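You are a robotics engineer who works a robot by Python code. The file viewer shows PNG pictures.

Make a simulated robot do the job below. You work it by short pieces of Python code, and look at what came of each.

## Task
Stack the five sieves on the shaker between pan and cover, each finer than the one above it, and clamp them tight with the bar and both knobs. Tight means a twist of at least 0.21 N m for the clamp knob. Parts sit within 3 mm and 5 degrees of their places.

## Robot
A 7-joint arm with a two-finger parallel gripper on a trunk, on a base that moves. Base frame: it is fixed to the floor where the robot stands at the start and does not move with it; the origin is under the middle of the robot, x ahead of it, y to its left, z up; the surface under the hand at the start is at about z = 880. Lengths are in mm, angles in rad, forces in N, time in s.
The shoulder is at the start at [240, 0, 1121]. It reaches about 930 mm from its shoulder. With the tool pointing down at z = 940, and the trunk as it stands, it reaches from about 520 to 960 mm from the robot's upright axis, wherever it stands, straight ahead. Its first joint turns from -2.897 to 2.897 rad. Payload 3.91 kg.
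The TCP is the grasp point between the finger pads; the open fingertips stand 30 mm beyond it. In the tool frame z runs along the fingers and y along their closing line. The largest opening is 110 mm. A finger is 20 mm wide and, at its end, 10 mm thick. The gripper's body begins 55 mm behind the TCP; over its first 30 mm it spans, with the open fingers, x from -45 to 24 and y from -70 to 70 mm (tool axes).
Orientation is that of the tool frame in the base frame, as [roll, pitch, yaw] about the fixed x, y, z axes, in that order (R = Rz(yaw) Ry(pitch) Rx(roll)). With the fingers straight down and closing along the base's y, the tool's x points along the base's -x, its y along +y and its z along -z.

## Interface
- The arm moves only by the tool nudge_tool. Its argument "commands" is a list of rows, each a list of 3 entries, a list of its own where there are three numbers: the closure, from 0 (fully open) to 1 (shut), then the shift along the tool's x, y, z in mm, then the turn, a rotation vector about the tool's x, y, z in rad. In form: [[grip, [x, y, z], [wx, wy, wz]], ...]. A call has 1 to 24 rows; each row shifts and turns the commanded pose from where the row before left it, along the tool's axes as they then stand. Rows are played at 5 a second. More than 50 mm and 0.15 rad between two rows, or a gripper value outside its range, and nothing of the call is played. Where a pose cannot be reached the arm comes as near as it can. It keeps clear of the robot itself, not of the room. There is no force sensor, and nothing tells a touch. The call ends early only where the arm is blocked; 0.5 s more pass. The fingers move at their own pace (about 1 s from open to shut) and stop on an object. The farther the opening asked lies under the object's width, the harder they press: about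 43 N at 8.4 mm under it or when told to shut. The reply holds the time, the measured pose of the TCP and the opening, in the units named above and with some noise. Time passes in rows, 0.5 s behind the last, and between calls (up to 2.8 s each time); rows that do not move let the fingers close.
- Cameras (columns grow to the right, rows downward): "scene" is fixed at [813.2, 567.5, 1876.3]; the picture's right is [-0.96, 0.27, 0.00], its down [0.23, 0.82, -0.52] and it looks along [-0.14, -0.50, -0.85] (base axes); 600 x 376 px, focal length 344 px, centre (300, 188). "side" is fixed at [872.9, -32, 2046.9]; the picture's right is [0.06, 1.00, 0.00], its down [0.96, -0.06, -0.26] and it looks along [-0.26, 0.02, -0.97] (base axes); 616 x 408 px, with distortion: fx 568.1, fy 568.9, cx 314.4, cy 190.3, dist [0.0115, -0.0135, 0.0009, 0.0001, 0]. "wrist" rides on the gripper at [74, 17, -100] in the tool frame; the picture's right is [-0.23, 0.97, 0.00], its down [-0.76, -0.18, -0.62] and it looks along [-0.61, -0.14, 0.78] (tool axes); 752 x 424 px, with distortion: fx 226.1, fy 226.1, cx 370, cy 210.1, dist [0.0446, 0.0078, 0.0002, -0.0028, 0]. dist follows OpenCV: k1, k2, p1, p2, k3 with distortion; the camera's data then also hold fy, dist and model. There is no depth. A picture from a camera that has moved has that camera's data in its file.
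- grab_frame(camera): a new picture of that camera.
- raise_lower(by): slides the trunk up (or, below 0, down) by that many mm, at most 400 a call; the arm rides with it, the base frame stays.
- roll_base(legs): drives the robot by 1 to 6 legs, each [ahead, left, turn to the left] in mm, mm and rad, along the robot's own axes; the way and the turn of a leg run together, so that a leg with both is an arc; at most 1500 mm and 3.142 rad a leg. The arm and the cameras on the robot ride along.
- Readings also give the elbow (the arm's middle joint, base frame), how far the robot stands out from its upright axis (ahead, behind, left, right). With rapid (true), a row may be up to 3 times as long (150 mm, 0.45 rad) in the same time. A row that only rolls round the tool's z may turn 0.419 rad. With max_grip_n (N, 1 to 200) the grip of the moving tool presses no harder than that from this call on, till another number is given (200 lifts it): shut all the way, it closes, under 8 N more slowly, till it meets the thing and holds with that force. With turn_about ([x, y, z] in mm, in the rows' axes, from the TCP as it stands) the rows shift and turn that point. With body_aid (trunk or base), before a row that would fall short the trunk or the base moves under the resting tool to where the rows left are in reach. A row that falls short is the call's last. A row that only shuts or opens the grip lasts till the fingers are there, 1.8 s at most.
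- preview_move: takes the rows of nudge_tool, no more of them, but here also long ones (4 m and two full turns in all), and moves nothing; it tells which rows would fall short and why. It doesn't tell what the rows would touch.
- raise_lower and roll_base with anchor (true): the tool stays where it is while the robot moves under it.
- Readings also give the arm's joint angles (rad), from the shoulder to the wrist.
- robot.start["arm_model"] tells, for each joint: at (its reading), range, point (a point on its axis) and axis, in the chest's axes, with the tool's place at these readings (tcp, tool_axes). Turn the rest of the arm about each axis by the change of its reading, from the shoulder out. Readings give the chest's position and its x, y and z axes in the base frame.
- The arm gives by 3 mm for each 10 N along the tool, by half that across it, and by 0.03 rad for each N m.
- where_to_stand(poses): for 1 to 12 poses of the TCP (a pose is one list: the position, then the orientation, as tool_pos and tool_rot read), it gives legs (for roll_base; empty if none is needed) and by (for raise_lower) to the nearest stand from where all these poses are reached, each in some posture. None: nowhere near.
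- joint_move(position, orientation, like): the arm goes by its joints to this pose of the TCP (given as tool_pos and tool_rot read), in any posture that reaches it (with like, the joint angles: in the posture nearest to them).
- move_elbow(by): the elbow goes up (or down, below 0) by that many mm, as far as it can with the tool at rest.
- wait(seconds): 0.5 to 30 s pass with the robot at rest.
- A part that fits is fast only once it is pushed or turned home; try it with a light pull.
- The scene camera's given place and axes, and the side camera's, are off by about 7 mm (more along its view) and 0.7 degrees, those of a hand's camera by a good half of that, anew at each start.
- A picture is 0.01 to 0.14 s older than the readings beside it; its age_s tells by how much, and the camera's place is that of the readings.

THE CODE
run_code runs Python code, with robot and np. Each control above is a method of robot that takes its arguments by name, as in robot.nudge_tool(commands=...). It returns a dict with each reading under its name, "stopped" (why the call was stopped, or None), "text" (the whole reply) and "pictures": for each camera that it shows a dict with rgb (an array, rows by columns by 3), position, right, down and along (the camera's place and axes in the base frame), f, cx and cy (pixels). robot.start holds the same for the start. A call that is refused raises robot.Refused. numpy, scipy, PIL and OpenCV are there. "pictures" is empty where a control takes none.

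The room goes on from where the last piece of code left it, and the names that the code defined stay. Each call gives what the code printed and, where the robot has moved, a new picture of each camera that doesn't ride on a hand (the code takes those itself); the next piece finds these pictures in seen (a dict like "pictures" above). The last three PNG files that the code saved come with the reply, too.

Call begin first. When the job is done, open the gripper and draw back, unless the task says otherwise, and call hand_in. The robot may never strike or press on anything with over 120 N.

Request:
begin()

```text
The code runs in /workdir/runs/start0.
time: 0.0
tool_pos: [453.6, 8.7, 1281.7]
tool_rot: [3.142, -0.001, 3.14]
gripper_width: 110.1
joint angles: [1.26, 2.032, -0.597, 2.086, -0.59, 2.011, -1.833]
elbow: [350.8, -288.3, 1309.1]
trunk travel left (down, up): [-636.0, 46.0]
robot x, y, heading: [3.8, -3.7, 0.001]
stands out: [498.0, 340.0, 340.0, 353.0]
chest position: [139.3, 0.4, 1121.9]
chest axes: [[1.0, 0.0, 0.0], [0.0, 1.0, 0.0], [0.0, 0.0, 1.0]]
at 0 s; pictures: scene, side
```

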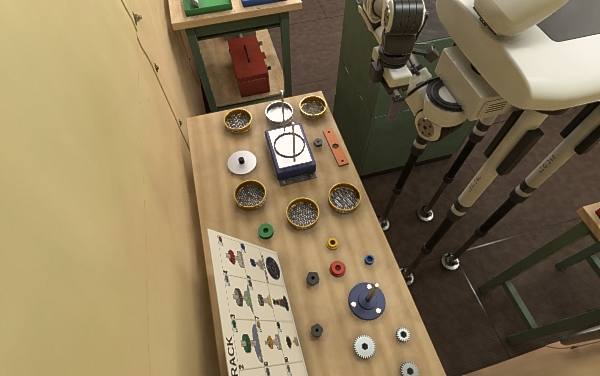

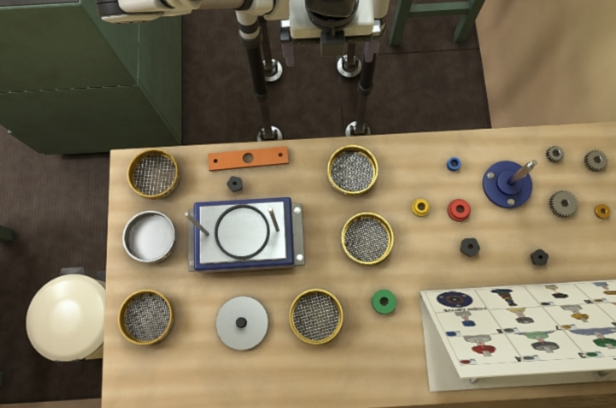

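```python
import cv2, json
from PIL import Image
print(robot.start.keys())
print({k:v for k,v in robot.start.items() if k not in('pictures','text')})
for c in ['scene','side','wrist']:
    r=robot.grab_frame(camera=c)
    p=r['pictures'][c]
    print(c,{k:v for k,v in p.items() if k!='rgb'})
    im=Image.fromarray(p['rgb'])
    if c=='side': im=im.crop((90,120,450,380)).resize((1440,1040),Image.LANCZOS)
    elif c=='scene': im=im.crop((190,70,410,270)).resize((1320,1200),Image.LANCZOS)
    else: im=im.resize((1504,848),Image.LANCZOS)
    im.save(c+'.png')
print(r['text'])
```

```text
dict_keys(['stopped', 'text', 'time', 'tool_pos', 'tool_rot', 'gripper_width', 'joint angles', 'elbow', 'trunk travel left (down, up)', 'robot x, y, heading', 'stands out', 'chest position', 'chest axes', 'pictures', 'arm_model'])
{'stopped': None, 'time': 0.0, 'tool_pos': [453.6, 8.7, 1281.7], 'tool_rot': [3.142, -0.001, 3.14], 'gripper_width': 110.1, 'joint angles': [1.26, 2.032, -0.597, 2.086, -0.59, 2.011, -1.833], 'elbow': [350.8, -288.3, 1309.1], 'trunk travel left (down, up)': [-636.0, 46.0], 'robot x, y, heading': [3.8, -3.7, 0.001], 'stands out': [498.0, 340.0, 340.0, 353.0], 'chest position': [139.3, 0.4, 1121.9], 'chest axes': [[1.0, 0.0, 0.0], [0.0, 1.0, 0.0], [0.0, 0.0, 1.0]], 'arm_model': {'at': [1.26048, 2.03244, -0.59708, 2.08514, -0.59062, 2.00992, -1.83242], 'range': [[-2.86234, 2.86234], [-1.15192, 2.16421], [-2.56563, 2.56563], [0.03491, 2.56563], [-2.86234, 2.86234], [-2.00713, 2.00713], [-3.00197, 3.00197]], 'point': [[100.0, 0.0, 100.0], [100.0, 0.0, 0.0], [129.5, -92.1, 48.1], [213.4, -288.5, 186.4], [256.0, -204.9, 262.0], [313.2, 9.1, 366.2], [313.3, 9.1, 296.2]], 'axis': [[0.0, 0.0, -1.0], [-0.9522, -0.3054, 0.0], [0.2734, -0.8526, 0.4453], [-0.8639, -0.0141, 0.5034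], [0.2337, 0.8743, 0.4255], [-0.966, 0.2585, -0.0005], [0.0006, 0.0002, -1.0]], 'slides': [False, False, False, False, False, False, False], 'tcp': [313.4, 9.1, 161.2], 'tool_axes': [[-1.0, -0.0001, -0.0006], [-0.0001, 1.0, 0.0002], [0.0006, 0.0002, -1.0]]}}
scene {'position': array([ 813.2,  567.5, 1876.3]), 'right': array([-0.9642,  0.2653,  0.    ]), 'down': array([ 0.2264,  0.8229, -0.5211]), 'along': array([-0.1382, -0.5024, -0.8535]), 'f': 344.3, 'cx': 300.0, 'cy': 188.0, 'age_s': 0.02}
side {'position': array([ 872.9,  -32. , 2046.9]), 'right': array([0.0634, 0.998 , 0.    ]), 'down': array([ 0.9648, -0.0613, -0.2557]), 'along': array([-0.2552,  0.0162, -0.9668]), 'f': 568.1, 'cx': 314.4, 'cy': 190.3, 'fy': 568.9, 'dist': array([ 0.0115, -0.0135,  0.0009,  0.0001,  0.    ]), 'model': 'radial', 'age_s': 0.045}
wrist {'position': array([ 378.5,   26.7, 1382.3]), 'right': array([2.269e-01, 9.739e-01, 9.000e-04]), 'down': array([ 0.762 , -0.1781,  0.6226]), 'along': array([ 0.6065, -0.1406, -0.7825]), 'f': 226.1, 'cx': 370.0, 'cy': 210.1, 'fy': 226.1, 'dist': array([ 0.0446,  0.0078,  0.0002, -0.0028,  0.    ]), 'model': 'radial', 'age_s': 0.046}
taken
at 0 s; pictures: scene.png, side.png, wrist.png
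```

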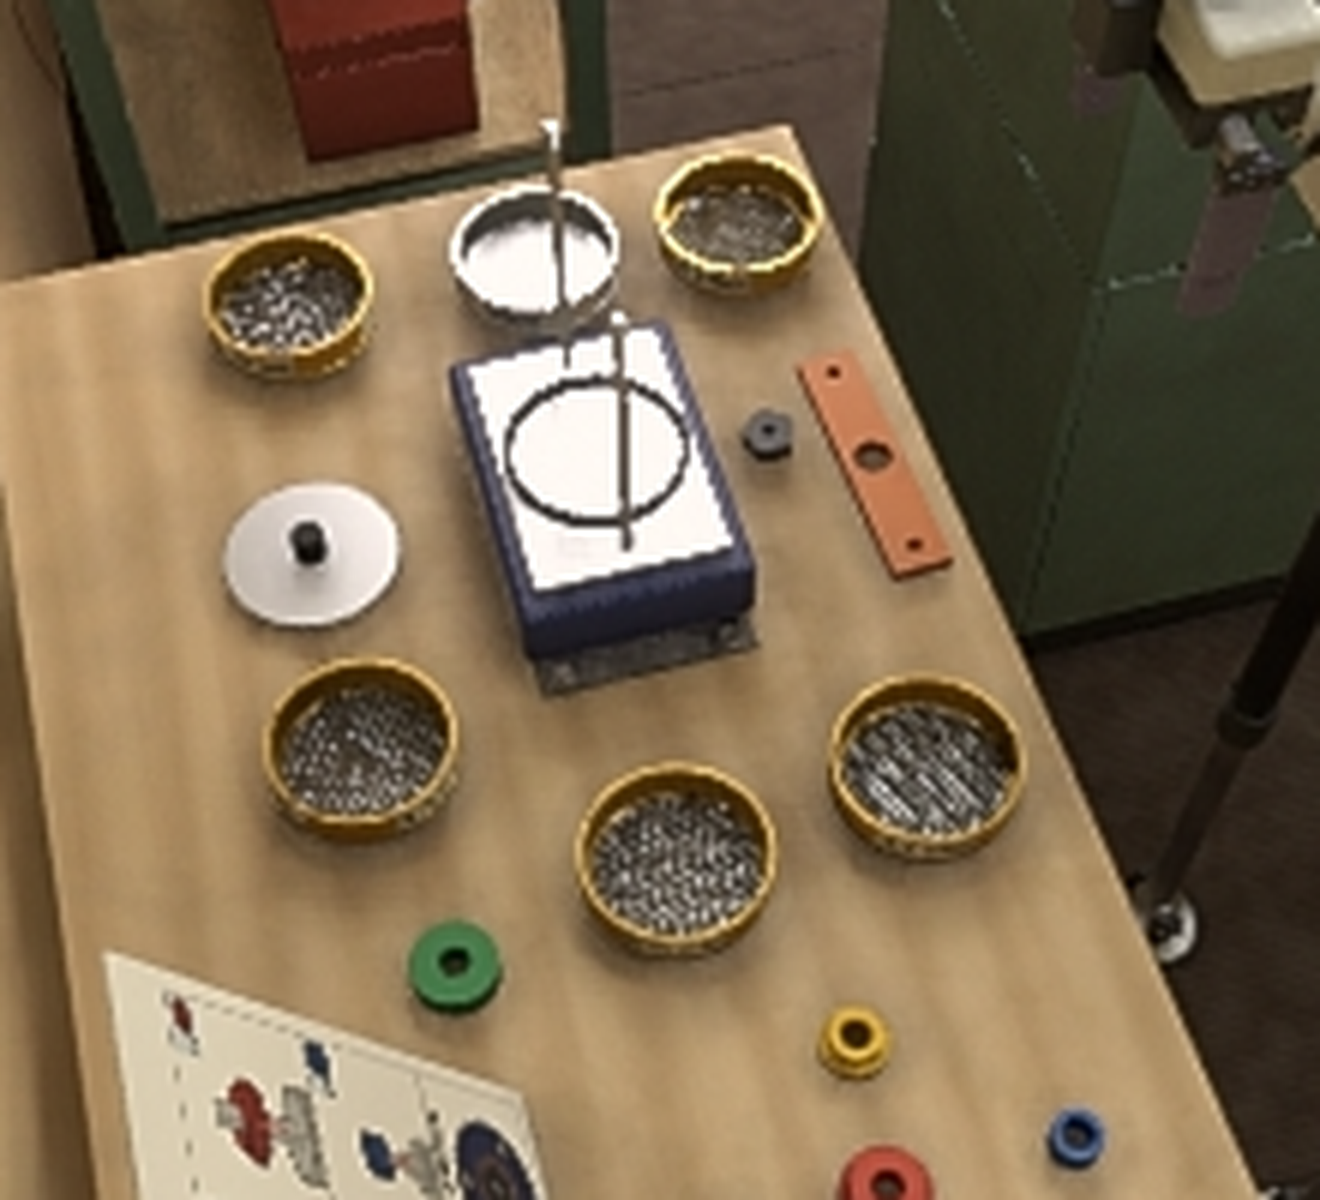

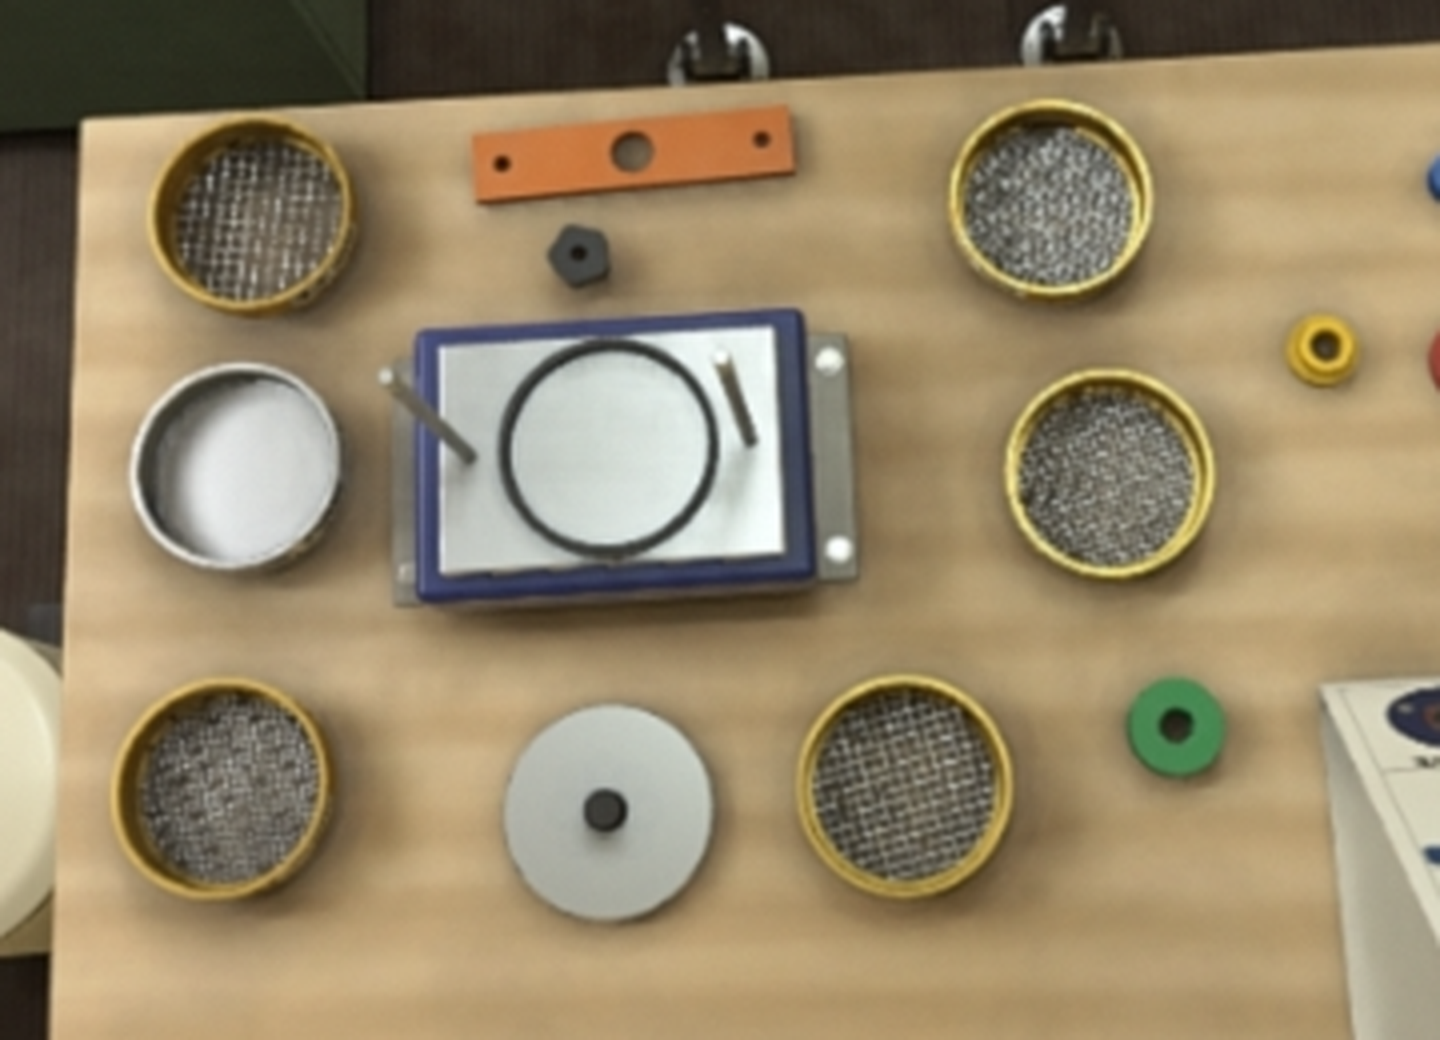

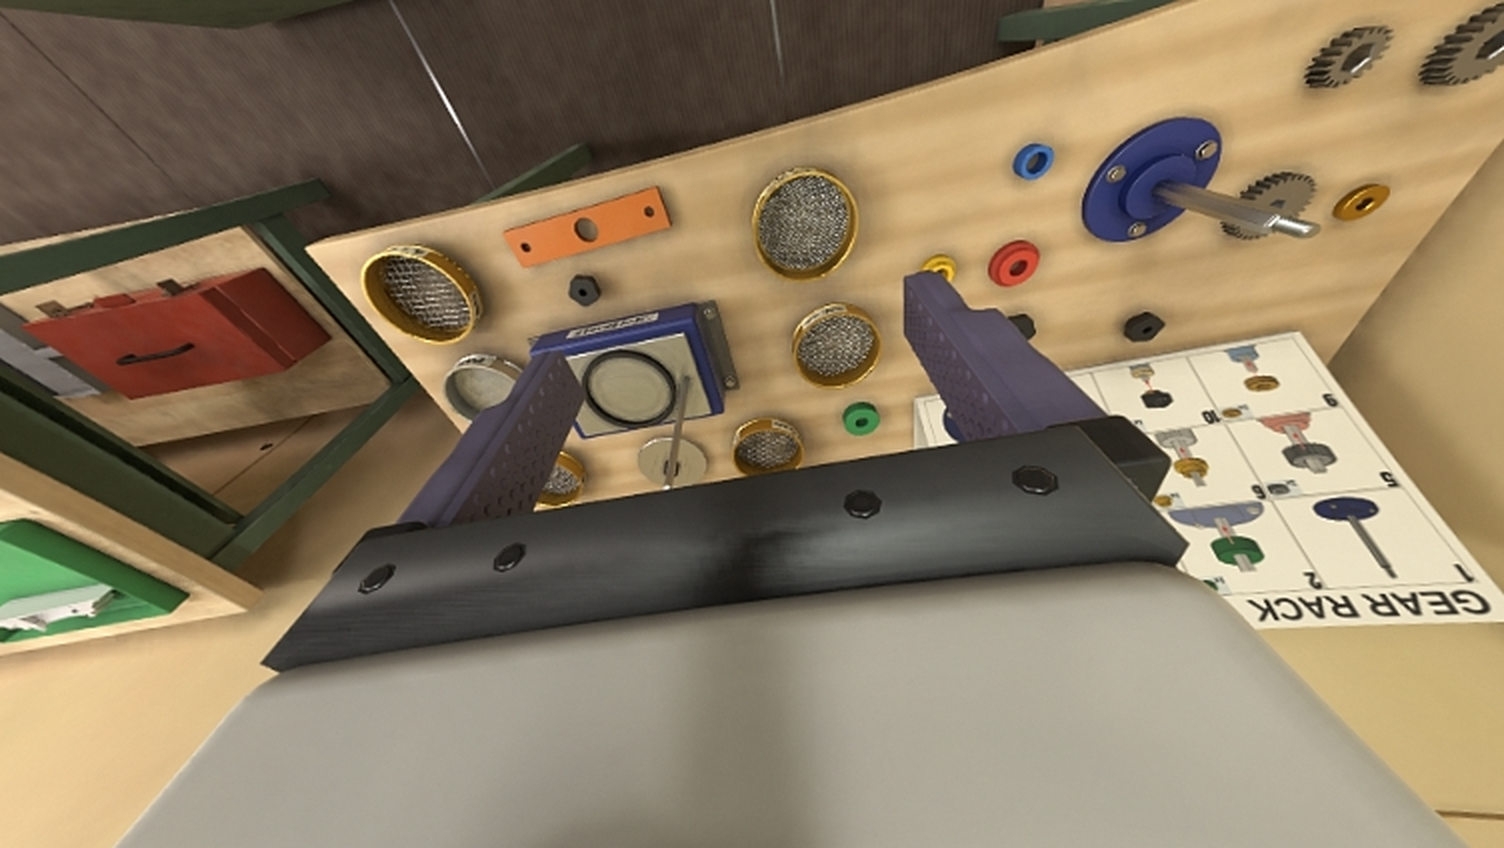

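```python
from scipy.spatial.transform import Rotation as Rot
from scipy.optimize import least_squares
np.set_printoptions(precision=2,suppress=True,linewidth=160)
def K(p): return np.array([[p['f'],0,p['cx']],[0,p.get('fy',p['f']),p['cy']],[0,0,1.]])
def D(p): return np.array(p.get('dist',np.zeros(5)),float)
def Rc(p): return np.array([p['right'],p['down'],p['along']]).T
def ray(p,u,v):
    n=cv2.undistortPointsIter(np.array([[[u,v]]],float),K(p),D(p),None,None,(3,100,1e-9))[0,0]
    d=Rc(p)@np.array([n[0],n[1],1]); return d/np.linalg.norm(d)
def onz(p,u,v,z):
    d=ray(p,u,v); o=np.array(p['position']); return o+d*(z-o[2])/d[2]
def proj(p,X):
    X=np.atleast_2d(np.array(X,float)); Y=(X-p['position'])@Rc(p)
    return cv2.projectPoints(Y,np.zeros(3),np.zeros(3),K(p),D(p))[0][:,0]
def tri(obs):
    A=np.zeros((3,3));b=np.zeros(3)
    for p,u,v in obs:
        d=ray(p,u,v);M=np.eye(3)-np.outer(d,d);A+=M;b+=M@p['position']
    X=np.linalg.solve(A,b)
    return X,[np.round(proj(p,X)[0]-[u,v],1) for p,u,v in obs]
def grab(c): return robot.grab_frame(camera=c)['pictures'][c]
S0=grab('side');C0=grab('scene');W0=grab('wrist')
def s(u,v): return (S0,90+(u+.5)/4-.5,120+(v+.5)/4-.5)
def c(u,v): return (C0,190+(u+.5)/6-.5,70+(v+.5)/6-.5)
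def w(u,v): return (W0,(u+.5)/2-.5,(v+.5)/2-.5)
pts={'A':[s(252,214),c(738,212),w(417,295)],'B':[s(1051,198),c(926,762),w(804,222)],'C':[s(1110,472),c(676,856),w(837,348)],
'D':[s(905,786),c(361,742),w(768,453)],'E':[s(221,788),c(289,298)],'pan':[s(236,466),c(535,252)],'coverknob':[s(605,808),c(310,537)],
'rodLtop':[s(722,357),c(618,319)],'rodLbot':[s(751,442),c(627,548),w(686,377)],'rodRtop':[s(386,376),c(550,127)],'rodRbot':[s(470,459),c(568,366)],
'ring':[s(609,447),c(597,450),w(631,388)],'barL':[s(762,139),c(914,544),w(650,212)],'barR':[s(502,163),c(833,372),w(525,247)],'barC':[s(632,151),c(873,455),w(586,230)],
'knob':[s(578,253),c(769,429),w(583,292)],'corner':[s(82,120),c(789,126),w(306,246)]}
for k,o in pts.items(): print(k,*tri(o))
for u,v in[(470,246),(540,257)]: print(onz(S0,u,v,895))
Image.fromarray(S0['rgb']).crop((390,130,616,408)).resize((904,1112),Image.LANCZOS).save('a.png')
Image.fromarray(C0['rgb']).crop((200,220,440,376)).resize((1440,936),Image.LANCZOS).save('b.png')
```

```text
A [ 506.73 -355.81  901.51] [array([-2.9, -2.1]), array([0.4, 0.4]), array([3.8, 1.7])]
B [524.08  63.99 894.58] [array([-3.2, -1.4]), array([0.3, 1.1]), array([1.9, 1.5])]
C [673.39  83.08 897.34] [array([-2.8, -1.2]), array([-0.3,  0.8]), array([1.7, 0.4])]
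D [822.39 -31.09 898.48] [array([-2.6, -1.7]), array([-0.7,  0.5]), array([1.4, 0.2])]
E [ 803.37 -362.1   901.18] [array([-0.1, -1. ]), array([-0.5,  0.2])]
pan [ 644.77 -355.56  905.  ] [array([-0. , -0.6]), array([-0.3,  0.1])]
coverknob [ 824.58 -173.84  902.66] [array([-0.2, -1.4]), array([-0.7,  0.2])]
rodLtop [ 655.44  -92.08 1126.25] [array([-0.1, -0.9]), array([-0.5,  0.2])]
rodLbot [652.   -97.72 929.38] [array([-2.8, -1.4]), array([-0.3,  0.3]), array([2.2, 0.2])]
rodRtop [ 654.35 -232.21 1122.22] [array([-0. , -0.5]), array([-0.3,  0.1])]
rodRbot [ 653.85 -231.31  936.21] [array([-0.1, -1.2]), array([-0.6,  0.2])]
ring [ 650.81 -167.15  932.3 ] [array([-2.2, -1.3]), array([-0.1,  0.5]), array([1.6, 0.5])]
barL [479.91 -85.62 887.2 ] [array([-2.2, -1. ]), array([-0.1,  0.2]), array([2.3, 0.5])]
barR [ 484.64 -224.79  887.62] [array([-2.1, -1.1]), array([ 0.1, -0.1]), array([2.8, 0.6])]
barC [ 482.1  -155.41  887.69] [array([-2.2, -1.2]), array([-0.1,  0.1]), array([2.6, 0.5])]
knob [ 539.58 -184.47  896.55] [array([-2.1, -1.2]), array([-0.1,  0.1]), array([2.3, 0.4])]
corner [ 441.73 -452.17  874.58] [array([-1.1, -0.9]), array([0.2, 0. ]), array([2.3, 0.9])]
[706.15 296.97 895.  ]
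[737.32 435.61 895.  ]
at 0 s; pictures: a.png, b.png
```

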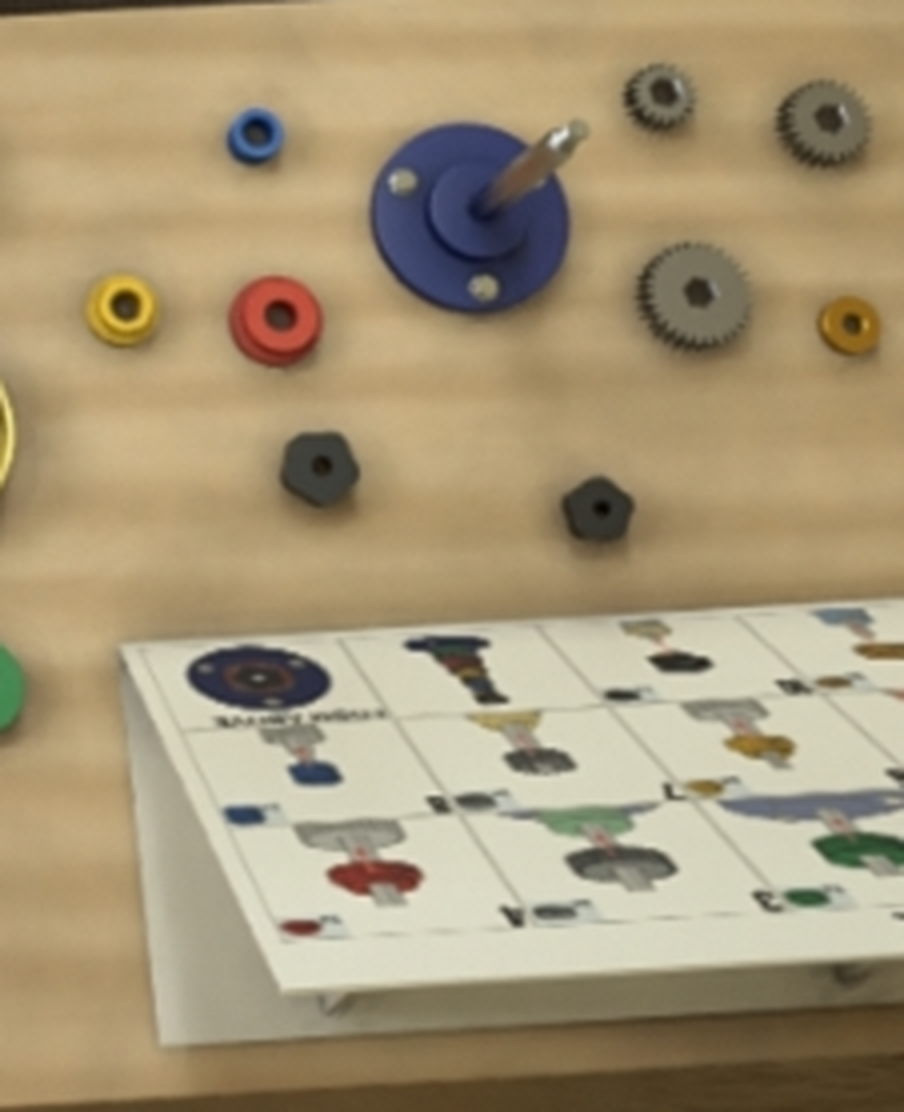

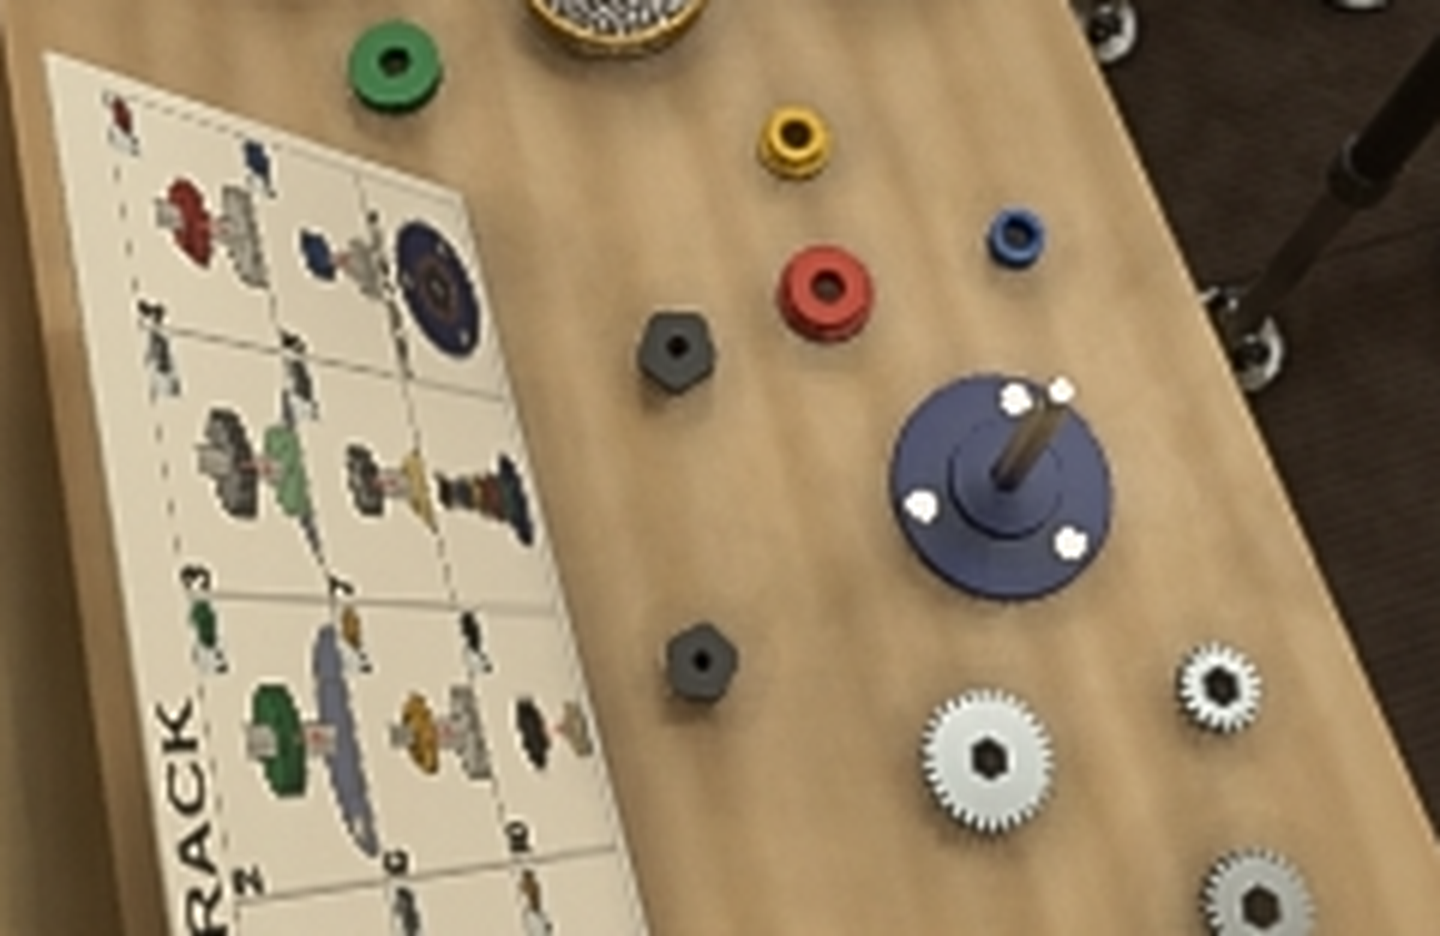

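```python
import time
r=robot.grab_frame(camera='wrist'); print({k:v for k,v in r.items() if k!='pictures'})
for i in range(4):
    r=robot.grab_frame(camera='wrist'); p=r['pictures']['wrist']; print(p['position'],np.round(p['along'],4).tolist())
for i in range(5):
    r=robot.wait(seconds=0.5); print(r['time'],r['tool_pos'],r['tool_rot'],r['gripper_width'],r['joint angles'],r['chest position'],r['robot x, y, heading'])
print(r['text'])
for u,v in[(182,145),(35,153),(270,135),(357,130),(272,70),(350,66),(390,45),(465,42)]: print(onz(S0,u,v,0))
dn=[np.pi,0,np.pi]
for P in [[482,-155,910],[507,-356,925],[803,-362,925],[822,-31,925],[654,-162,1200],[737,435,920]]:
    print(P,robot.where_to_stand(poses=[P+dn])['text'])
```

```text
{'stopped': None, 'text': 'taken', 'taken': ''}
[ 378.5   26.7 1382.3] [0.6065, -0.1406, -0.7825]
[ 378.5   26.7 1382.3] [0.6065, -0.1406, -0.7825]
[ 378.5   26.7 1382.3] [0.6065, -0.1406, -0.7825]
[ 378.5   26.7 1382.3] [0.6065, -0.1406, -0.7825]
0.5 [453.6, 8.7, 1281.7] [3.142, -0.001, 3.14] 110.1 [1.26, 2.032, -0.597, 2.086, -0.59, 2.011, -1.833] [139.3, 0.4, 1121.9] [3.8, -3.7, 0.001]
1.0 [453.6, 8.7, 1281.7] [3.142, -0.001, 3.14] 110.1 [1.26, 2.032, -0.597, 2.086, -0.59, 2.011, -1.833] [139.3, 0.4, 1121.9] [3.8, -3.7, 0.001]
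1.5 [453.6, 8.7, 1281.7] [3.142, -0.001, 3.14] 110.1 [1.26, 2.032, -0.597, 2.086, -0.59, 2.011, -1.833] [139.3, 0.4, 1121.9] [3.8, -3.7, 0.001]
2.0 [453.6, 8.7, 1281.7] [3.142, -0.001, 3.14] 110.1 [1.26, 2.032, -0.597, 2.086, -0.59, 2.011, -1.833] [139.3, 0.4, 1121.9] [3.8, -3.7, 0.001]
2.5 [453.6, 8.7, 1281.7] [3.142, -0.001, 3.14] 110.1 [1.26, 2.032, -0.597, 2.086, -0.59, 2.011, -1.833] [139.3, 0.4, 1121.9] [3.8, -3.7, 0.001]
time: 2.5
tool_pos: [453.6, 8.7, 1281.7]
tool_rot: [3.142, -0.001, 3.14]
gripper_width: 110.1
joint angles: [1.26, 2.032, -0.597, 2.086, -0.59, 2.011, -1.833]
elbow: [350.8, -288.3, 1309.1]
trunk travel left (down, up): [-636.0, 46.0]
robot x, y, heading: [3.8, -3.7, 0.001]
stands out: [498.0, 340.0, 340.0, 353.0]
chest position: [139.3, 0.4, 1121.9]
chest axes: [[1.0, 0.0, 0.0], [0.0, 1.0, 0.0], [0.0, 0.0, 1.0]]
[ 122.83 -489.22    0.  ]
[  119.47 -1044.13     0.  ]
[ 103.74 -153.35    0.  ]
[104.58 180.45   0.  ]
[-167.59 -133.63    0.  ]
[-165.32  174.99    0.  ]
[-246.82  341.73    0.  ]
[-240.86  642.17    0.  ]
[482, -155, 910] legs: []
by: 0.0
[507, -356, 925] legs: []
by: 0.0
[803, -362, 925] legs: [[75.0, -75.0, 0.0]]
by: 0.0
[822, -31, 925] legs: []
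by: 0.0
[654, -162, 1200] legs: []
by: 0.0
[737, 435, 920] legs: [[75.0, 75.0, 0.0]]
by: 0.0
at 3 s; pictures: scene, side
```

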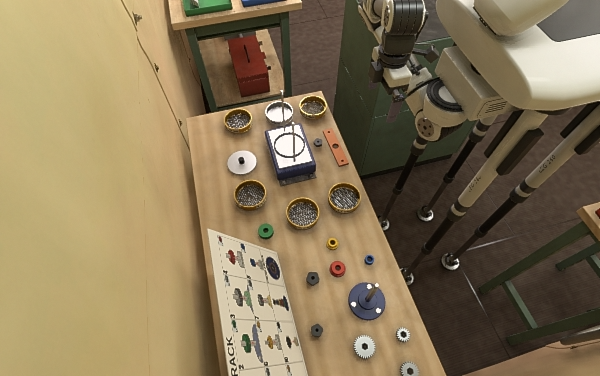

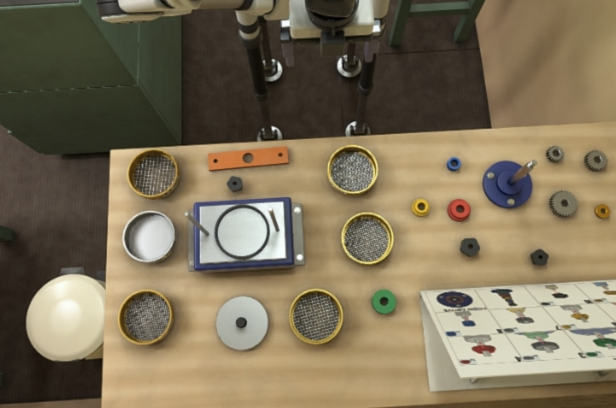

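```python
def Rof(r): return Rot.from_euler('xyz',r['tool_rot']).as_matrix()
RD=np.diag([-1.,1,-1])
def Rz(a): return Rot.from_euler('z',a,degrees=True).as_matrix()
def Rx(a): return Rot.from_euler('x',a,degrees=True).as_matrix()
def Ry(a): return Rot.from_euler('y',a,degrees=True).as_matrix()
def down(yaw=0): return Rz(yaw)@RD
class St: pass
G=St(); G.r=r; G.p=np.array(r['tool_pos']); G.R=Rof(r); G.g=0.0
def mkrows(wps,p0=None,R0=None,step=40,astep=0.13,g=None):
    p0=G.p.copy() if p0 is None else p0; R0=G.R.copy() if R0 is None else R0
    g=G.g if g is None else g
    rows=[];poses=[]
    for p,R in wps:
        p=np.array(p,float); R=R0 if R is None else R
        rv=Rot.from_matrix(R0.T@R).as_rotvec()
        n=max(1,int(np.ceil(np.linalg.norm(p-p0)/step-1e-9)),int(np.ceil(np.linalg.norm(rv)/astep-1e-9)))
        Rk=R0
        for i in range(n):
            rows.append([float(g),(Rk.T@(p-p0)/n).tolist(),(rv/n).tolist()])
            Rk=Rk@Rot.from_rotvec(rv/n).as_matrix(); poses.append((p0+(p-p0)*(i+1)/n,Rk))
        p0=p;R0=R
    return rows,poses
def err():
    return np.array(G.r['tool_pos'])-G.p, np.degrees(Rot.from_matrix(Rof(G.r)@G.R.T).as_rotvec())
def status(tag=''):
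    e,a=err(); r=G.r
    print(tag,'t',r['time'],'pos',r['tool_pos'],'err',e,'aerr',a,'w',r['gripper_width'],'q',np.round(r['joint angles'],2).tolist(),'elb',np.round(r['elbow']).tolist(),'chz',r['chest position'][2], r['stopped'] or '')
def path(wps,step=40,astep=0.13,g=None,quiet=False,**kw):
    if g is not None: G.g=g
    rows,poses=mkrows(wps,step=step,astep=astep)
    for i in range(0,len(rows),24):
        r=robot.nudge_tool(commands=rows[i:i+24],**kw); G.r=r
        G.p,G.R=poses[min(i+24,len(rows))-1]
        if r['stopped']:
            print('STOPPED',r['text']); G.p=np.array(r['tool_pos']);G.R=Rof(r); raise RuntimeError('stopped')
    if not quiet: status()
    return r
def go(p,R=None,**kw): return path([(p,R)],**kw)
def prev(wps):
    rows,_=mkrows(wps,step=1000,astep=1.5); t=robot.preview_move(commands=rows)['text']; return t
def settle(t=0.5): G.r=robot.wait(seconds=t)
LOG=[]
def shot(name=None,scale=2,crop=None):
    p=grab('wrist'); p['tp']=np.array(G.r['tool_pos']);p['tR']=Rof(G.r);p['cp']=G.p.copy();p['cR']=G.R.copy();p['r']={k:v for k,v in G.r.items() if k not in('pictures','text')}
    LOG.append(p); p['id']=len(LOG)-1
    if name: show(p,name,scale,crop)
    return p
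def show(p,name,scale=2,crop=None):
    im=Image.fromarray(p['rgb'] if isinstance(p,dict) else p)
    if crop: im=im.crop(crop)
    im.resize((int(im.width*scale),int(im.height*scale)),Image.LANCZOS).save(name+'.png')
print(prev([([640,-160,1230],down())]))
r=go([640,-160,1230],down()); print(r['text']); settle(); status()
p=shot('a')
```

```text
every row is in reach
 t 4.4 pos [640.8, -163.9, 1229.0] err [ 0.8 -3.9 -1. ] aerr [ 0.09  0.17 -0.09] w 110.1 q [1.3, 1.94, -1.05, 1.67, -1.1, 2.01, -2.57] elb [356.0, -307.0, 1265.0] chz 1119.8 
time: 4.4
tool_pos: [640.8, -163.9, 1229.0]
tool_rot: [3.14, -0.003, 3.14]
gripper_width: 110.1
joint angles: [1.302, 1.941, -1.049, 1.669, -1.103, 2.014, -2.569]
elbow: [355.8, -306.7, 1265.3]
joints allow a turn about the tool's z of: [0.524, -0.349]
trunk travel left (down, up): [-636.0, 46.0]
robot x, y, heading: [3.8, -3.7, 0.001]
stands out: [693.0, 340.0, 340.0, 380.0]
chest position: [139.7, 0.2, 1119.8]
chest axes: [[1.0, 0.0, 0.0002], [0.0, 1.0, -0.0001], [-0.0002, 0.0001, 1.0]]
 t 4.9 pos [640.8, -163.6, 1229.0] err [ 0.8 -3.6 -1. ] aerr [-0.02  0.06 -0.09] w 110.1 q [1.3, 1.94, -1.05, 1.67, -1.1, 2.01, -2.57] elb [355.0, -311.0, 1264.0] chz 1119.9
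at 5 s; pictures: scene, side, a.png
```

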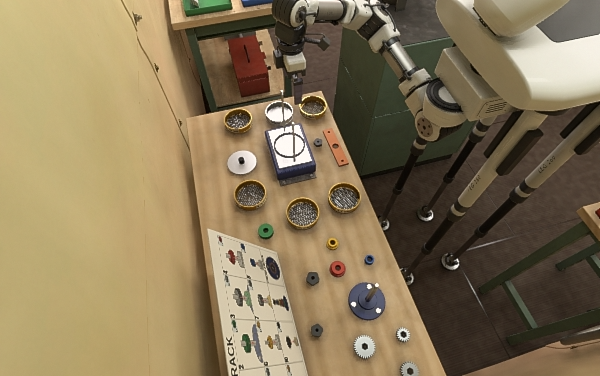

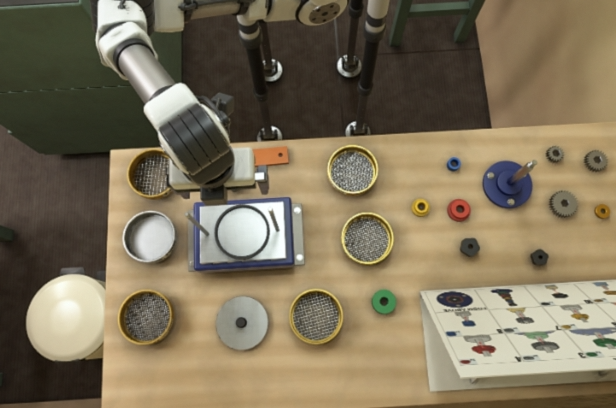

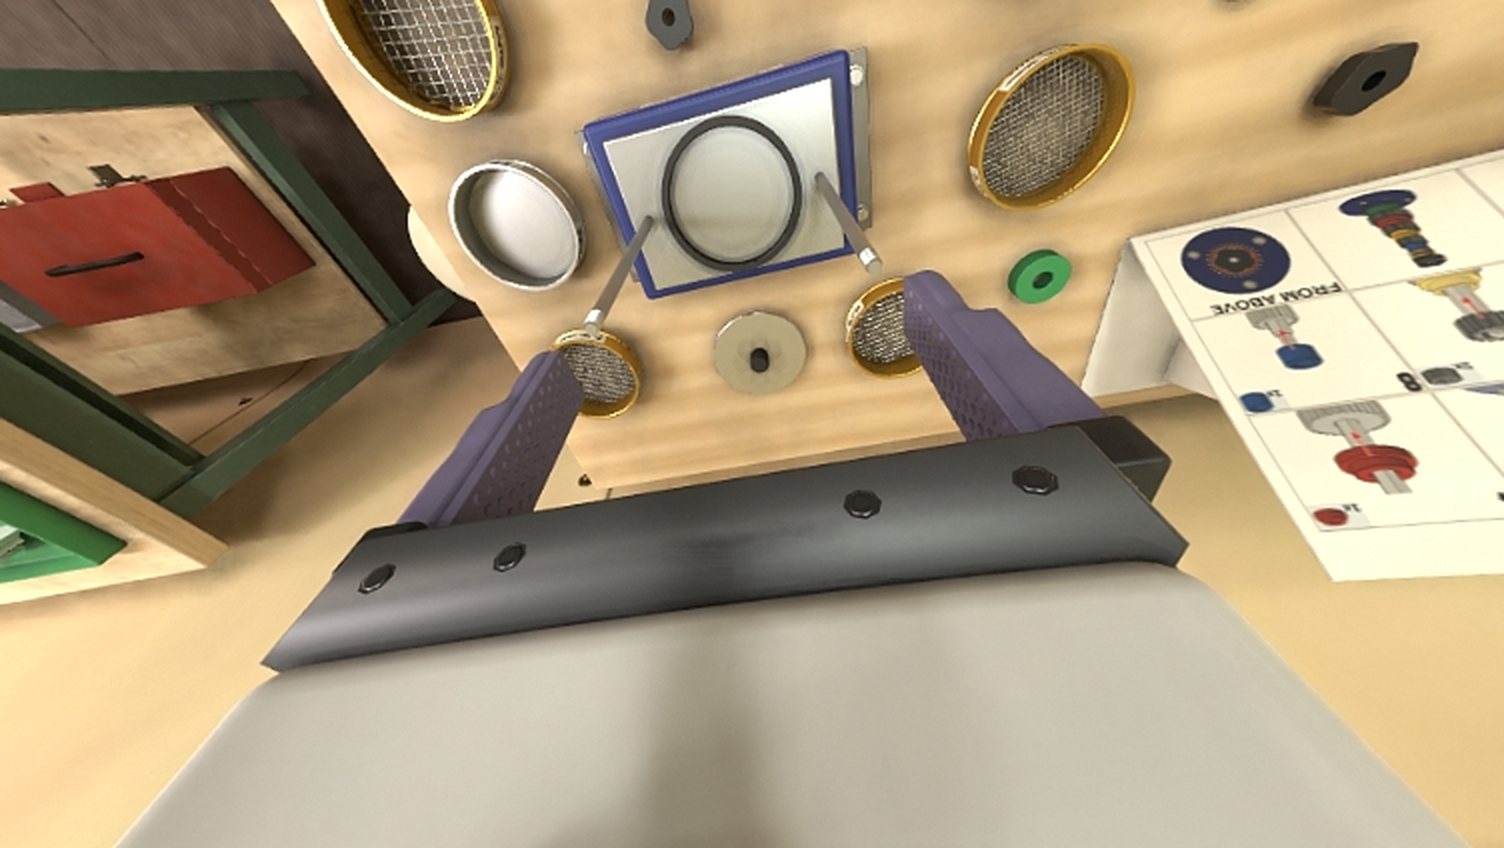

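```python
AM=robot.start['arm_model']; q0=np.array(AM['at']); QR=np.array(AM['range']); AX=np.array(AM['axis']); AX/=np.linalg.norm(AX,axis=1)[:,None]; PT=np.array(AM['point'])
def fk(q,chest=None,full=False):
    R=np.eye(3);t=np.zeros(3);pts=[]
    for i in range(7):
        pts.append(R@PT[i]+t)
        Ri=Rot.from_rotvec(AX[i]*(q[i]-q0[i])).as_matrix()
        t=t+R@(PT[i]-Ri@PT[i]); R=R@Ri
    ch=np.array(G.r['chest position']) if chest is None else np.array(chest)
    p=R@np.array(AM['tcp'])+t+ch; Rt=R@np.array(AM['tool_axes']).T
    return (p,Rt,np.array(pts)+ch) if full else (p,Rt)
print(fk(G.r['joint angles'],full=True),G.r['tool_pos'])
def ik(p,R,qi,chest=None,wq=0.5,marg=0.02):
    def f(q):
        a,B=fk(q,chest); return np.r_[a-p,300*Rot.from_matrix(B@R.T).as_rotvec(),wq*(q-qi)]
    s=least_squares(f,np.clip(qi,QR[:,0]+marg+1e-3,QR[:,1]-marg-1e-3),bounds=(QR[:,0]+marg,QR[:,1]-marg)); return s.x,np.linalg.norm(s.fun[:6])
rng=np.random.default_rng(0)
for P in [[654,-162,1200],[654,-162,1000]]:
  for ch in [[139.7,0,1167],[40,-100,1167]]:
    print(P,ch)
    out=[]
    for i in range(25):
        q,e=ik(np.array(P,float),down(),rng.uniform(QR[:,0],QR[:,1]),ch,wq=0.1)
        if e<0.5: out.append(np.r_[q,fk(q,ch,True)[2][3]])
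    for o in sorted(out,key=lambda o:o[8]): print(o)
show(seen['side'],'a',5,(80,0,340,220)); show(seen['scene'],'b',7,(250,0,420,130))
```

```text
(array([ 641.09, -162.91, 1229.15]), array([[-1.,  0., -0.],
       [ 0.,  1., -0.],
       [ 0., -0., -1.]]), array([[ 239.8 ,    0.1 , 1219.9 ],
       [ 239.8 ,    0.1 , 1119.9 ],
       [ 266.32,  -97.04, 1158.97],
       [ 356.14, -309.46, 1266.44],
       [ 455.09, -282.98, 1329.9 ],
       [ 641.08, -162.71, 1434.15],
       [ 641.1 , -162.8 , 1364.15]])) [640.8, -163.6, 1229.0]
[654, -162, 1200] [139.7, 0, 1167]
[   1.27    1.76   -1.09    1.79   -1.26    1.99   -2.51  371.88 -326.46 1249.38]
[   1.41    2.1    -1.34    1.79   -1.      1.65   -2.67  322.16 -297.35 1355.73]
[   1.42    2.14   -1.37    1.79   -0.97    1.62   -2.7   317.76 -290.27 1368.21]
[  -0.53    1.76    1.09    1.79    1.26    1.99    1.77  558.2   150.28 1249.52]
[  -0.53    1.76    1.09    1.79    1.26    1.99    1.77  558.2   150.28 1249.52]
[  -0.53    1.76    1.09    1.79   -1.88   -1.99   -1.38  558.16  150.32 1249.61]
[  -0.68    2.14    1.37    1.79   -2.17   -1.62   -1.19  493.85  160.31 1368.36]
[  -0.68    2.14    1.37    1.79    0.97    1.62    1.95  493.86  160.31 1368.35]
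[  -0.67    2.13    1.36    1.79    0.98    1.63    1.94  496.22  161.05 1364.74]
[  -0.65    2.03    1.29    1.79   -2.09   -1.72   -1.25  514.01  164.38 1336.05]
[654, -162, 1200] [40, -100, 1167]
[   0.93    1.88   -1.26    1.52   -1.26    1.88   -2.45  370.2  -352.26 1286.2 ]
[   0.89    1.78   -1.16    1.52    1.77   -1.98    0.72  385.02 -351.3  1254.47]
[   0.89    1.77   -1.16    1.52    1.77   -1.99    0.72  385.72 -351.12 1253.  ]
[   0.96    2.     -1.39    1.52   -1.14    1.76   -2.5   353.4  -346.24 1324.04]
[   0.98    2.14   -1.53    1.52    2.14   -1.63    0.57  336.97 -331.16 1363.47]
[  -0.74    2.14    1.53    1.52   -2.14   -1.63   -0.81  386.19   77.67 1363.63]
[  -0.74    2.14    1.53    1.52   -2.14   -1.63   -0.81  386.19   77.67 1363.63]
[  -0.74    2.14    1.53    1.52   -2.14   -1.63   -0.81  386.19   77.67 1363.63]
[  -0.74    2.14    1.53    1.52    1.      1.63    2.33  386.2    77.67 1363.62]
[  -0.74    2.14    1.53    1.52    1.      1.63    2.33  386.2    77.67 1363.62]
[  -0.65    1.77    1.16    1.52    1.37    1.99    2.18  438.35   85.54 1253.04]
[  -0.65    1.77    1.16    1.52    1.37    1.99    2.18  438.35   85.54 1253.04]
[  -0.65    1.77    1.16    1.52    1.37    1.99    2.18  438.32   85.55 1253.1 ]
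[  -0.68    1.84    1.22    1.52   -1.84   -1.92   -0.94  429.03   89.27 1274.14]
[654, -162, 1000] [139.7, 0, 1167]
[   1.37    1.56   -1.46    2.01    1.61   -1.67    0.64  344.86 -346.09 1167.66]
[   1.3     1.25   -1.25    2.01    1.4    -1.99    0.61  362.74 -324.46 1064.92]
[   1.3     1.25   -1.25    2.01    1.4    -1.99    0.61  362.74 -324.46 1064.92]
[   1.3     1.25   -1.25    2.01    1.4    -1.99    0.61  362.74 -324.46 1064.92]
[   1.32    2.14   -1.87    2.01    2.02   -1.1     0.49  349.88 -289.65 1353.55]
[  -0.56    1.25    1.25    2.01   -1.4    -1.99   -1.36  550.2   155.04 1065.06]
[  -0.63    1.88    1.67    2.01   -1.82   -1.35   -1.34  538.17  173.52 1274.91]
[  -0.63    1.88    1.67    2.01    1.33    1.36    1.81  538.49  173.94 1273.35]
[  -0.63    1.86    1.65    2.01    1.34    1.38    1.8   539.85  175.77 1266.28]
[  -0.63    1.86    1.65    2.01    1.34    1.38    1.8   539.9   175.83 1266.  ]
[  -0.62    1.49    1.42    2.01   -1.57   -1.74   -1.38  552.65  180.05 1144.96]
[654, -162, 1000] [40, -100, 1167]
[   0.99    1.6    -1.5     1.74   -1.53    1.64   -2.39  367.33 -381.09 1179.01]
[   0.99    1.57   -1.47    1.74   -1.56    1.67   -2.39  368.17 -380.67 1168.38]
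[   0.98    1.49   -1.41    1.74   -1.62    1.74   -2.39  370.23 -378.08 1144.67]
[   0.94    1.34   -1.27    1.74   -1.76    1.9    -2.41  375.47 -365.02 1095.18]
[   0.91    1.26   -1.18    1.74    1.3    -1.99    0.71  378.94 -352.9  1068.09]
[   0.91    1.26   -1.18    1.74   -1.84    1.99   -2.43  378.94 -352.86 1067.99]
[   0.93    2.03   -1.89    1.74   -1.14    1.22   -2.49  361.69 -343.69 1316.36]
[   0.91    2.09   -1.96    1.74   -1.07    1.15   -2.53  361.83 -330.94 1335.21]
[   0.88    2.14   -2.02    1.74   -1.01    1.11   -2.56  362.15 -319.61 1349.37]
[   0.88    2.14   -2.02    1.74   -1.01    1.11   -2.56  362.15 -319.61 1349.37]
[  -0.64    2.14    2.02    1.74   -2.13   -1.11   -0.83  407.97   60.39 1349.51]
[  -0.67    1.26    1.18    1.74   -1.3    -1.99   -0.95  432.2    88.95 1068.22]
[  -0.68    1.28    1.21    1.74   -1.33   -1.96   -0.96  432.1    93.25 1076.61]
[  -0.75    1.63    1.53    1.74    1.5     1.6     2.15  426.79  119.15 1190.73]
at 5 s; pictures: a.png, b.png
```

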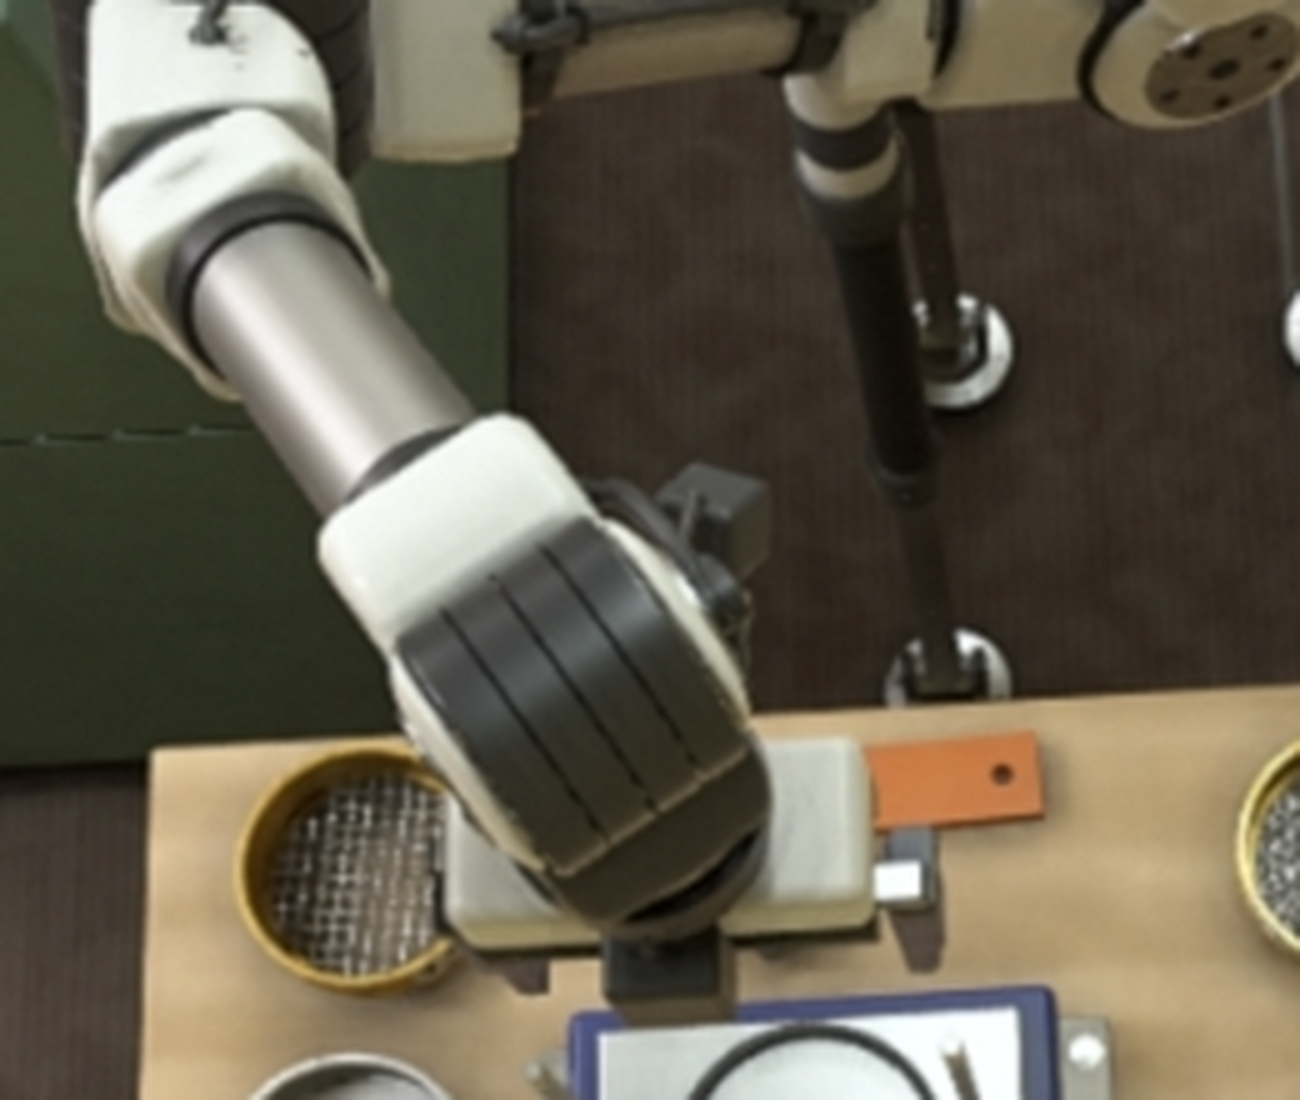

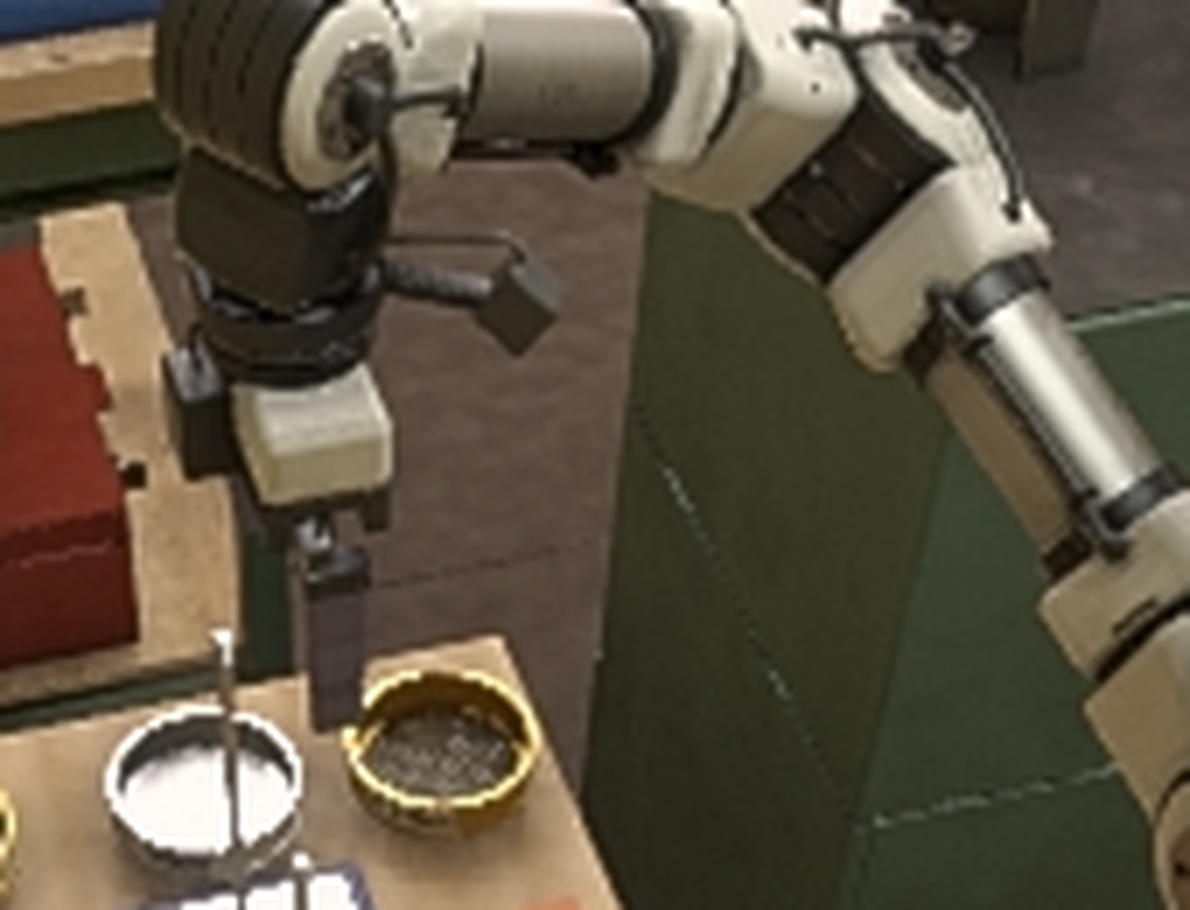

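```python
r=robot.raise_lower(by=40); G.r=r; print(r['text'])
r=robot.move_elbow(by=40); G.r=r; print(r['text'])
G.p=np.array(r['tool_pos']); G.R=Rof(r)
r=go([600,-160,1200],down()); print(r['text']); settle(); status()
```

```text
time: 6.0
tool_pos: [642.5, -162.9, 1268.6]
tool_rot: [3.142, -0.001, 3.14]
gripper_width: 110.1
joint angles: [1.304, 1.939, -1.047, 1.67, -1.107, 2.012, -2.567]
elbow: [358.6, -310.1, 1304.1]
trunk travel left (down, up): [-676.0, 6.0]
robot x, y, heading: [3.8, -3.7, 0.001]
stands out: [693.0, 340.0, 340.0, 380.0]
chest position: [140.1, 0.3, 1159.5]
chest axes: [[1.0, 0.0, -0.0002], [0.0, 1.0, 0.0001], [0.0002, -0.0001, 1.0]]
time: 6.6
tool_pos: [639.9, -162.2, 1269.1]
tool_rot: [-3.14, -0.001, 3.14]
gripper_width: 110.1
joint angles: [1.33, 1.979, -1.082, 1.677, -1.073, 1.967, -2.59]
elbow: [346.1, -305.6, 1319.1]
out of reach, approached as far as the arm can: row 1
trunk travel left (down, up): [-676.0, 6.0]
robot x, y, heading: [3.8, -3.7, 0.001]
stands out: [690.0, 340.0, 340.0, 380.0]
chest position: [139.2, 0.3, 1162.1]
chest axes: [[1.0, 0.0, 0.0004], [0.0, 1.0, -0.0001], [-0.0004, 0.0001, 1.0]]
 t 7.3 pos [601.1, -163.3, 1200.4] err [ 1.1 -3.3  0.4] aerr [-0.15 -0.23  0.03] w 110.1 q [1.47, 1.87, -1.1, 1.94, -1.1, 1.87, -2.52] elb [307.0, -335.0, 1282.0] chz 1159.7 
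time: 7.3
tool_pos: [601.1, -163.3, 1200.4]
tool_rot: [-3.139, 0.004, -3.141]
gripper_width: 110.1
joint angles: [1.466, 1.871, -1.098, 1.943, -1.101, 1.873, -2.52]
elbow: [306.7, -335.0, 1282.1]
joints allow a turn about the tool's z of: [0.524, -0.524]
trunk travel left (down, up): [-676.0, 6.0]
robot x, y, heading: [3.8, -3.7, 0.001]
stands out: [651.0, 340.0, 340.0, 407.0]
chest position: [140.6, -0.6, 1159.7]
chest axes: [[1.0, 0.0001, 0.0001], [-0.0001, 1.0, -0.0001], [-0.0001, 0.0001, 1.0]]
 t 7.8 pos [601.3, -163.6, 1200.4] err [ 1.3 -3.6  0.4] aerr [-0.03  0.06  0.03] w 110.1 q [1.47, 1.87, -1.1, 1.94, -1.1, 1.87, -2.52] elb [307.0, -335.0, 1282.0] chz 1159.8
at 8 s; pictures: scene, side
```

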